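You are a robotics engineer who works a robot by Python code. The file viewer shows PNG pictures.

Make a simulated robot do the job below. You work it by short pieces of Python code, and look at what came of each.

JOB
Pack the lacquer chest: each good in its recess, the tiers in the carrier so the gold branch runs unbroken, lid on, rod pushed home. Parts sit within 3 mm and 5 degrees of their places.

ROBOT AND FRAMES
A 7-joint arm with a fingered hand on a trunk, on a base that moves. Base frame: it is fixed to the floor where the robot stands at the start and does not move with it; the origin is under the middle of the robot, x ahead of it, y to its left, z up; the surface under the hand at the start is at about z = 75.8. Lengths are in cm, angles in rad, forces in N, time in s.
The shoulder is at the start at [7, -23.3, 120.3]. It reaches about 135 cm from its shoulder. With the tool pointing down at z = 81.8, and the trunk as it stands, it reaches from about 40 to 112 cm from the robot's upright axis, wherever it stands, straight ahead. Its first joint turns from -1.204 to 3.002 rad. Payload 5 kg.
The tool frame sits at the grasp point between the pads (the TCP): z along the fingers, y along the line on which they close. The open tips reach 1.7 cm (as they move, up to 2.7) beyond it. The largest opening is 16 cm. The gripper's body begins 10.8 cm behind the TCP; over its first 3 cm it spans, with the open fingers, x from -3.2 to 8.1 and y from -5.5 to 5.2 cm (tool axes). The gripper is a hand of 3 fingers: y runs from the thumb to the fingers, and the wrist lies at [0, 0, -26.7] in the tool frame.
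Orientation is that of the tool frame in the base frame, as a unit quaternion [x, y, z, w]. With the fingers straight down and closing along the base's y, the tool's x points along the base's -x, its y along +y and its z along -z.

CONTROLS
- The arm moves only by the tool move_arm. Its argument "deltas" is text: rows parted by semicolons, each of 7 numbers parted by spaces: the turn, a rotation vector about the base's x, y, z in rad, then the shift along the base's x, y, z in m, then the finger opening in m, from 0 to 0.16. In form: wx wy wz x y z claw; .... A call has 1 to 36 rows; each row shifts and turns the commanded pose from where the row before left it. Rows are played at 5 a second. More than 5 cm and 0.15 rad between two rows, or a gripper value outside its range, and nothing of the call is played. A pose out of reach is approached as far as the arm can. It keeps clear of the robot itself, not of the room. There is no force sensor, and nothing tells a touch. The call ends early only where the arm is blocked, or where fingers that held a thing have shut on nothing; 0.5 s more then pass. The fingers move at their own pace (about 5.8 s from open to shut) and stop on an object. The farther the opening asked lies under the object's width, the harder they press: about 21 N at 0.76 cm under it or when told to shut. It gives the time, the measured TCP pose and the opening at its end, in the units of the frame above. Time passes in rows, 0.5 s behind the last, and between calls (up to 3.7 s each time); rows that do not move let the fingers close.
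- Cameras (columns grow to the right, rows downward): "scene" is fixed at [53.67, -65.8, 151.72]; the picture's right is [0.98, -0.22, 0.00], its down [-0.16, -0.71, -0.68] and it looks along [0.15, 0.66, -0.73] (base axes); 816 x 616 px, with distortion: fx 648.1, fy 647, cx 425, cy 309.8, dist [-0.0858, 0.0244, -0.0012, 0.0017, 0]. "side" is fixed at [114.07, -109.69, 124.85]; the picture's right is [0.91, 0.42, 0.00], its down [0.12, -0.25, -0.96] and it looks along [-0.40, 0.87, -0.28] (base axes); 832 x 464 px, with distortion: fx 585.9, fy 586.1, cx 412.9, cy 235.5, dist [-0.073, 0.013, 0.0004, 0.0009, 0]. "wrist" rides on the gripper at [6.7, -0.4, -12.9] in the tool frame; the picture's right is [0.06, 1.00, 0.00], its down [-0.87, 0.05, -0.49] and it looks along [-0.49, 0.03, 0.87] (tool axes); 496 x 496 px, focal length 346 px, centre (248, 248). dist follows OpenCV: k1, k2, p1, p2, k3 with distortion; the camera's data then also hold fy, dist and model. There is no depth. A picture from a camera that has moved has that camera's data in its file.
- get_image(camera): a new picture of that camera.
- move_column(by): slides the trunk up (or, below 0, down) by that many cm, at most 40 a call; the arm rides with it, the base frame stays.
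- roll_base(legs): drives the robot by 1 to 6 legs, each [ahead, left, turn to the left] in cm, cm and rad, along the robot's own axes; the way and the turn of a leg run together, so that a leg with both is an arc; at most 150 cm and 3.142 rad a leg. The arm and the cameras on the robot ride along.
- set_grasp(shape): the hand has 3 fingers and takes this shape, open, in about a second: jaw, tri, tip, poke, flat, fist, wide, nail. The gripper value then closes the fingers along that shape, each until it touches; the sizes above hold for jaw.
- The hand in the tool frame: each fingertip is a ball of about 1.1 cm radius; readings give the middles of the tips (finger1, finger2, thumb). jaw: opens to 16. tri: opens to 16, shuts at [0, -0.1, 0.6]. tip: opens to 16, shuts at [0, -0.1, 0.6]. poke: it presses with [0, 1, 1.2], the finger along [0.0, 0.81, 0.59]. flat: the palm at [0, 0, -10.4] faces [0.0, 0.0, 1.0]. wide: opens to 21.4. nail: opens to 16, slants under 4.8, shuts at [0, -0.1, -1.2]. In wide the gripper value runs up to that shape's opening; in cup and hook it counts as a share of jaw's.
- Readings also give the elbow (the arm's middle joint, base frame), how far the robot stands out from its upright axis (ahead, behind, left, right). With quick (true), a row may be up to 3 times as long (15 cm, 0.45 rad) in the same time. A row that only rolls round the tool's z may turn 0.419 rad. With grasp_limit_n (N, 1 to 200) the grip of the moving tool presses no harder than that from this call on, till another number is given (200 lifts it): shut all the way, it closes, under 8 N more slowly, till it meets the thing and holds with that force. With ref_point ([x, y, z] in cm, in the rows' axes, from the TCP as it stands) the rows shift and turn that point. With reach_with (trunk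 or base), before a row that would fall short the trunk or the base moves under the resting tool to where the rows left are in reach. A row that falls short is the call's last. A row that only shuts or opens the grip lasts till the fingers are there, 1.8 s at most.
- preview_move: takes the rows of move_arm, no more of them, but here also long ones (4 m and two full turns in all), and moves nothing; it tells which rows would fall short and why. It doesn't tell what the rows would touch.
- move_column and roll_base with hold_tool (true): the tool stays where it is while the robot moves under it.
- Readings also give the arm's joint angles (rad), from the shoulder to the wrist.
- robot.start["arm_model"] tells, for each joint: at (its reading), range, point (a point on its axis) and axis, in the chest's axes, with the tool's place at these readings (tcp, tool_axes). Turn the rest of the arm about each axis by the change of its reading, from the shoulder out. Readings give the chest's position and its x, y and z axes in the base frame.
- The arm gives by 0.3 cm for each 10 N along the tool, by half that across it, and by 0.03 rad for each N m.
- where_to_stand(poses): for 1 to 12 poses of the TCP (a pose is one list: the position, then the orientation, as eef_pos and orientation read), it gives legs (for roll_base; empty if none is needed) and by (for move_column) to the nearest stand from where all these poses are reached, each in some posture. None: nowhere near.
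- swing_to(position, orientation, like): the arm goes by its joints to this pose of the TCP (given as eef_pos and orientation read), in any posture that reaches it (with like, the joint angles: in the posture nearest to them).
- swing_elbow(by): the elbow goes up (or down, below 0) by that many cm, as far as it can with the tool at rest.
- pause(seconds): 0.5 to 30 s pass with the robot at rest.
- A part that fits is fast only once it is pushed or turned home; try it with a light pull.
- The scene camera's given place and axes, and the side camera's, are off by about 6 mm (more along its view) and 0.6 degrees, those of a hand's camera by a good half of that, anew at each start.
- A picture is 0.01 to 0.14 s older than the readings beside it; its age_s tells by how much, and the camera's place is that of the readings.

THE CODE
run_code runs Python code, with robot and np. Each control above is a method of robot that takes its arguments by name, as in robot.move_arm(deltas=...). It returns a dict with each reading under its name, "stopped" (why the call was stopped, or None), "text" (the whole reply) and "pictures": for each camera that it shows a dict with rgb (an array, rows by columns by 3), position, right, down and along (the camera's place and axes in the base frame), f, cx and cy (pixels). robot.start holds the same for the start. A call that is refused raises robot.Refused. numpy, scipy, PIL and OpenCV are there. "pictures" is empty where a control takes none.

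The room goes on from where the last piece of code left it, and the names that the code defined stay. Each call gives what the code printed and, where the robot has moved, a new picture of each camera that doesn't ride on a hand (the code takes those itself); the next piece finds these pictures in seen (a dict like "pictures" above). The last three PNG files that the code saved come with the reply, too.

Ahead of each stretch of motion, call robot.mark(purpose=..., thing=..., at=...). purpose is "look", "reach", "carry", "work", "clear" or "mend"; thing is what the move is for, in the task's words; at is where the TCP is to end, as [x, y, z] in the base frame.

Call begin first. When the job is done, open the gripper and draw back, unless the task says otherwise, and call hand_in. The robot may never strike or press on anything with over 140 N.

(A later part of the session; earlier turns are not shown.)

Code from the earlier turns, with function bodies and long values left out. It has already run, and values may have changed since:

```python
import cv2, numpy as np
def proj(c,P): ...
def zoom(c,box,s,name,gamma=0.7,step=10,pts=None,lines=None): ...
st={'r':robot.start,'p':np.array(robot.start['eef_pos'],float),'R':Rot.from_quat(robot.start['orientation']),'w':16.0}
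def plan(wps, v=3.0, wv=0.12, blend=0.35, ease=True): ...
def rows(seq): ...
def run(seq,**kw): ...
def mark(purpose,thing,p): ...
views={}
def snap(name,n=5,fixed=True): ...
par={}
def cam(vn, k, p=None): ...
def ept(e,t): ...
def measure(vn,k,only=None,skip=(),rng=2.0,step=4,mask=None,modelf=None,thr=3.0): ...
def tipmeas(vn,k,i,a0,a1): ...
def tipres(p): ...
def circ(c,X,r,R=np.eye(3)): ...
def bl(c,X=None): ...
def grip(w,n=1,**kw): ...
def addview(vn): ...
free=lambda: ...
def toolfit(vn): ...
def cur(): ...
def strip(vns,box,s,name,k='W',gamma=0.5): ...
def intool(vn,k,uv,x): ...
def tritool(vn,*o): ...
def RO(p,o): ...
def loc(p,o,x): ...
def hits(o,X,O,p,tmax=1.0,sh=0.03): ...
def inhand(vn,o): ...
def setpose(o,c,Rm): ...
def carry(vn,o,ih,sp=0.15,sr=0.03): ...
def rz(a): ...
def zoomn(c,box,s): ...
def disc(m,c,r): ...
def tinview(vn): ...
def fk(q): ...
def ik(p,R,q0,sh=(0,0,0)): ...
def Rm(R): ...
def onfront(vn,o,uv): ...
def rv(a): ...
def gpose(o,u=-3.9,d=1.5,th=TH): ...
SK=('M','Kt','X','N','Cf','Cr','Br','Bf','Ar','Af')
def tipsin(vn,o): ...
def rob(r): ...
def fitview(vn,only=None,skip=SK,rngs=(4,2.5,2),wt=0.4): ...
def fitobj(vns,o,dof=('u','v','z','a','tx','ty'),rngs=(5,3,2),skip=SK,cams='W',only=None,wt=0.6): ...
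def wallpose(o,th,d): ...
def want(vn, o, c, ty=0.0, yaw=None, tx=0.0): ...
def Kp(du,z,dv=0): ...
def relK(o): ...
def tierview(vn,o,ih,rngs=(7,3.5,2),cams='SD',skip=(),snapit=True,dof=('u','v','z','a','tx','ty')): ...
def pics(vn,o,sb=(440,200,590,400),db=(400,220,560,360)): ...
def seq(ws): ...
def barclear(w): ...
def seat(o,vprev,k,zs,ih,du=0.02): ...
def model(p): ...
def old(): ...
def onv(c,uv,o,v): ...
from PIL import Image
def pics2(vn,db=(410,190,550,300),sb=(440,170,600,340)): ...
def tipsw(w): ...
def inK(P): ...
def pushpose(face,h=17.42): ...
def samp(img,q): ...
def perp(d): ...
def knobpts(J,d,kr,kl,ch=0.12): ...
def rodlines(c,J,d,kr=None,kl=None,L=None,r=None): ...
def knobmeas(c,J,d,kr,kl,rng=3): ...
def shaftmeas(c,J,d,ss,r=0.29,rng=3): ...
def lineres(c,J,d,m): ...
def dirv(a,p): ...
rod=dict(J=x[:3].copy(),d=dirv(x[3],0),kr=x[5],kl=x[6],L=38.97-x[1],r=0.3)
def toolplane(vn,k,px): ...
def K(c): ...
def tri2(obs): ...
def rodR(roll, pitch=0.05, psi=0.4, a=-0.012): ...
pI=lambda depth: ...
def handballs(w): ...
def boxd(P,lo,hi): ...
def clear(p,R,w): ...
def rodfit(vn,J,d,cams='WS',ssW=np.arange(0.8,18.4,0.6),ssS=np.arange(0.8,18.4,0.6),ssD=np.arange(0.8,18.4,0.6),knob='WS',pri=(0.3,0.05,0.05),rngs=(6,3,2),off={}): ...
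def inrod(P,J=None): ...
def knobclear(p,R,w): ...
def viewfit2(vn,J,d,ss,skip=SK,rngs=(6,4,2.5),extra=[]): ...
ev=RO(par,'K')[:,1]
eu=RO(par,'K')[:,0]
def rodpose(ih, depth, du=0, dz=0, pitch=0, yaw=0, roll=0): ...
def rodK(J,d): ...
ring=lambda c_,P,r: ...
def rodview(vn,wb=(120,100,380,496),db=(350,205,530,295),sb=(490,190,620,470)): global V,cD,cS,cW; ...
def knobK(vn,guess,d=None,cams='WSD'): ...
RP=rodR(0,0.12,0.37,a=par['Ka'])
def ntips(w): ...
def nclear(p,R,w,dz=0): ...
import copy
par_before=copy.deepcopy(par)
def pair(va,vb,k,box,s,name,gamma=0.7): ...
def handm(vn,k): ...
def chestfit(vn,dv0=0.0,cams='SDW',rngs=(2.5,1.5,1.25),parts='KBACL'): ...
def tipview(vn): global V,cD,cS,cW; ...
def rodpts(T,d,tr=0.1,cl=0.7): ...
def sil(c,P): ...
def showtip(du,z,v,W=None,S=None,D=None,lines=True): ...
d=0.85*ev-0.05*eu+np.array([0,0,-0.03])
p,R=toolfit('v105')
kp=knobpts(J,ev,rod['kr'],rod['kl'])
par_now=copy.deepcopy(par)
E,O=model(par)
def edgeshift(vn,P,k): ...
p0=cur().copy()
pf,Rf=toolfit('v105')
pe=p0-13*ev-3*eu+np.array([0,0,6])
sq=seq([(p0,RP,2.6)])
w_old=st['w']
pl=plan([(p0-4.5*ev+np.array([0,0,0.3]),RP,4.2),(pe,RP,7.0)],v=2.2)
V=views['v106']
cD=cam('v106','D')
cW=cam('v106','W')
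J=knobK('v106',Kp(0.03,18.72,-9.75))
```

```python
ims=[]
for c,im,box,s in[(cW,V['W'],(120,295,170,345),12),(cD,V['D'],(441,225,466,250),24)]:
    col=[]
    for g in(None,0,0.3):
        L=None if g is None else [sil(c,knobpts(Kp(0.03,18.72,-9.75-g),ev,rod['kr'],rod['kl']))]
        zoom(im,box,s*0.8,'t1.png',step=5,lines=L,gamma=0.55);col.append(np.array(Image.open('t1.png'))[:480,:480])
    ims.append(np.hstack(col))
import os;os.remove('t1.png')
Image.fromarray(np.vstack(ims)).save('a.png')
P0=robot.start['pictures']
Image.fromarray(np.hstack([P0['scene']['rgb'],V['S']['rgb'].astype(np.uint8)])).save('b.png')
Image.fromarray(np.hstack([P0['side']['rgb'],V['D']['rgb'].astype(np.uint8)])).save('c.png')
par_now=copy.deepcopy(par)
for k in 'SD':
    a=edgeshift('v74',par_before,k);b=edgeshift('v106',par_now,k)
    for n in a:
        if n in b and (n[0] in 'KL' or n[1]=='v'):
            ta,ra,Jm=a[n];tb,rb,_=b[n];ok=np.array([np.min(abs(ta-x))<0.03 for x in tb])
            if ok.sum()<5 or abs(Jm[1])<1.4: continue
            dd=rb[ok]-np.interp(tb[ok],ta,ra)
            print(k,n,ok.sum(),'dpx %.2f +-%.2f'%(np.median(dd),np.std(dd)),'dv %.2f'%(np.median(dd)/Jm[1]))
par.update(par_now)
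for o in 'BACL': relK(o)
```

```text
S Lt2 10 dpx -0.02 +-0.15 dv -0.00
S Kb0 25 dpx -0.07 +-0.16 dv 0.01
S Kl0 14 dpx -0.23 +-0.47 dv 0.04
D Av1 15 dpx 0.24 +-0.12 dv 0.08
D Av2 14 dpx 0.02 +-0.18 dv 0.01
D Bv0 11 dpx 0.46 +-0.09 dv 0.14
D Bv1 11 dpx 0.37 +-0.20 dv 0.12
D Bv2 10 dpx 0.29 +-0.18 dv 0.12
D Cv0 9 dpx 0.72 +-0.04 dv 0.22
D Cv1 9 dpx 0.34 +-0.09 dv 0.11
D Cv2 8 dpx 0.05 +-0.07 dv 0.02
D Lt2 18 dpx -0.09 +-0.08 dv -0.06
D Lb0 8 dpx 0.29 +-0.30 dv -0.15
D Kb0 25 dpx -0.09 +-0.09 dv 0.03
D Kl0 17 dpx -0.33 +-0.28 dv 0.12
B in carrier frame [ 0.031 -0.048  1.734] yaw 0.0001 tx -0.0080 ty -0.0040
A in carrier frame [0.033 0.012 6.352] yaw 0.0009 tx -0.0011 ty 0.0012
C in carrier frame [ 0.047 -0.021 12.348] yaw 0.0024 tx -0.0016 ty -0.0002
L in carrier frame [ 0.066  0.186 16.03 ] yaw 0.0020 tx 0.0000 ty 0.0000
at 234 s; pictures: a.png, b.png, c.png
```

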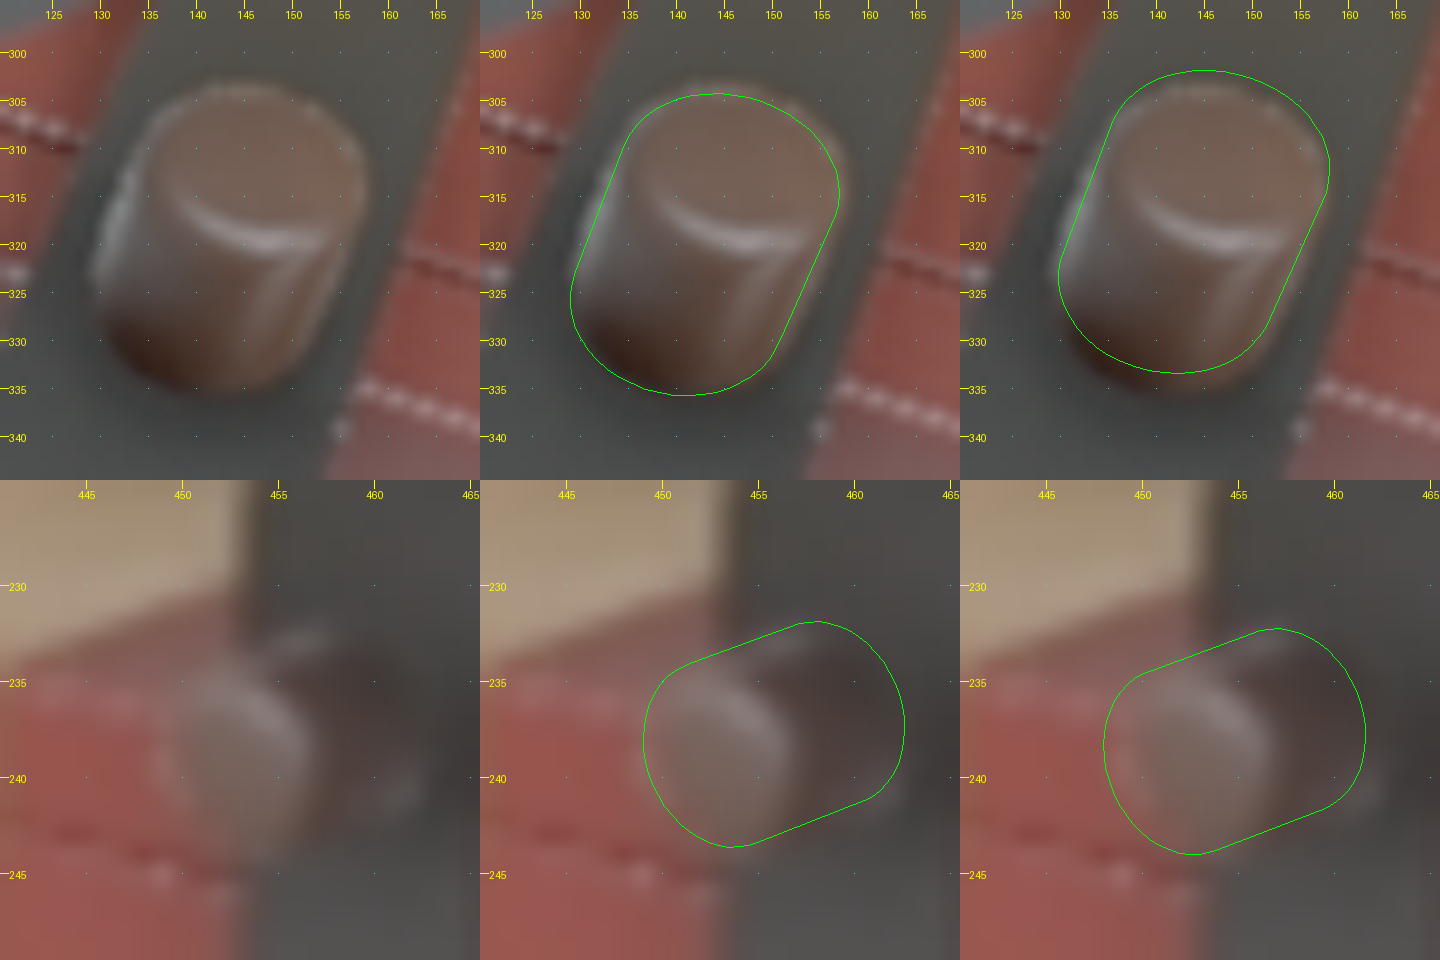

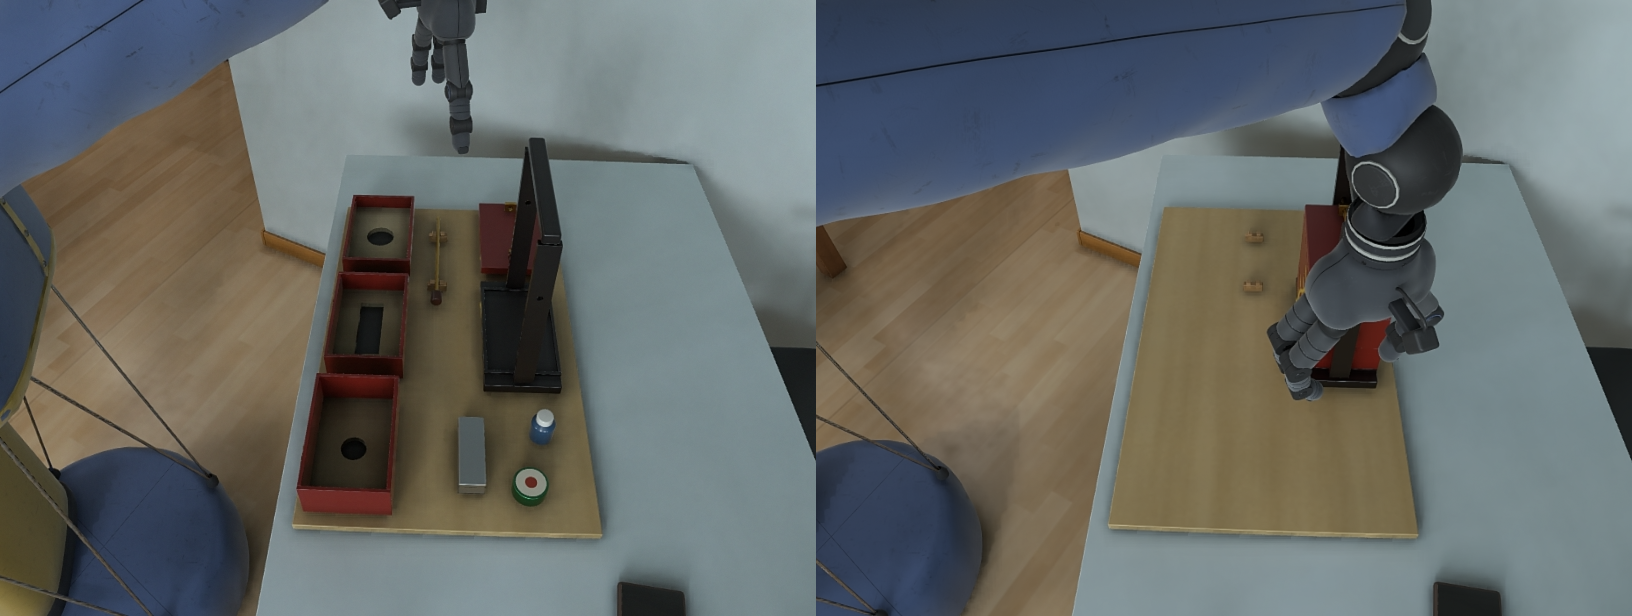

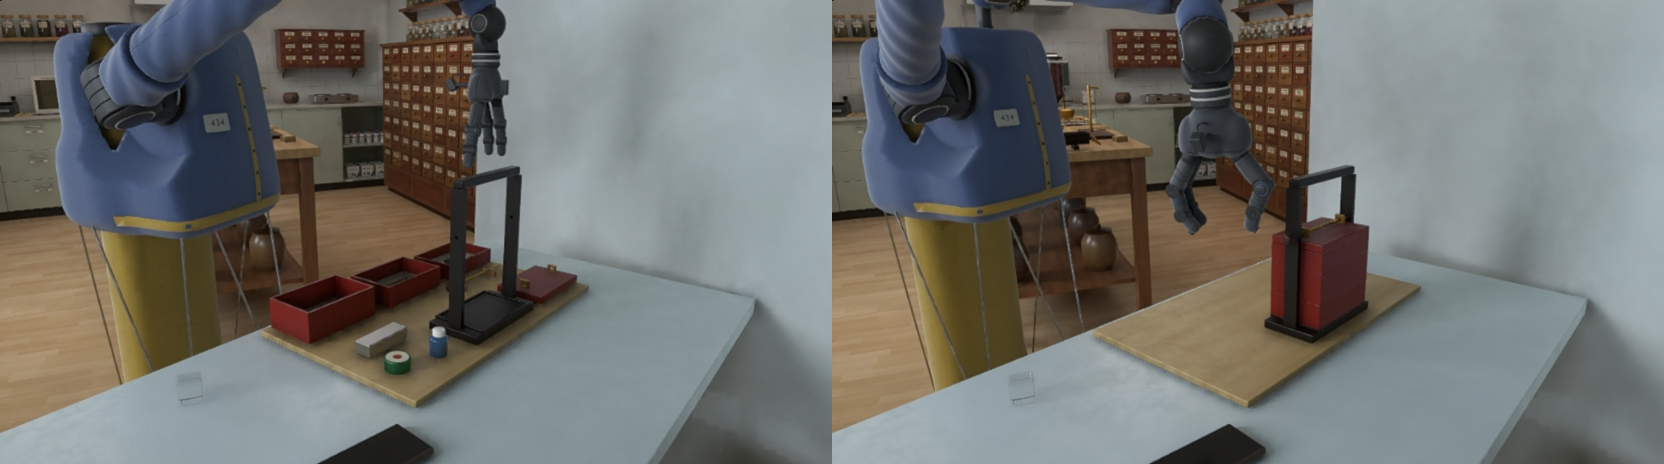

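Request:
hand_in()

```text
Handed in.
```

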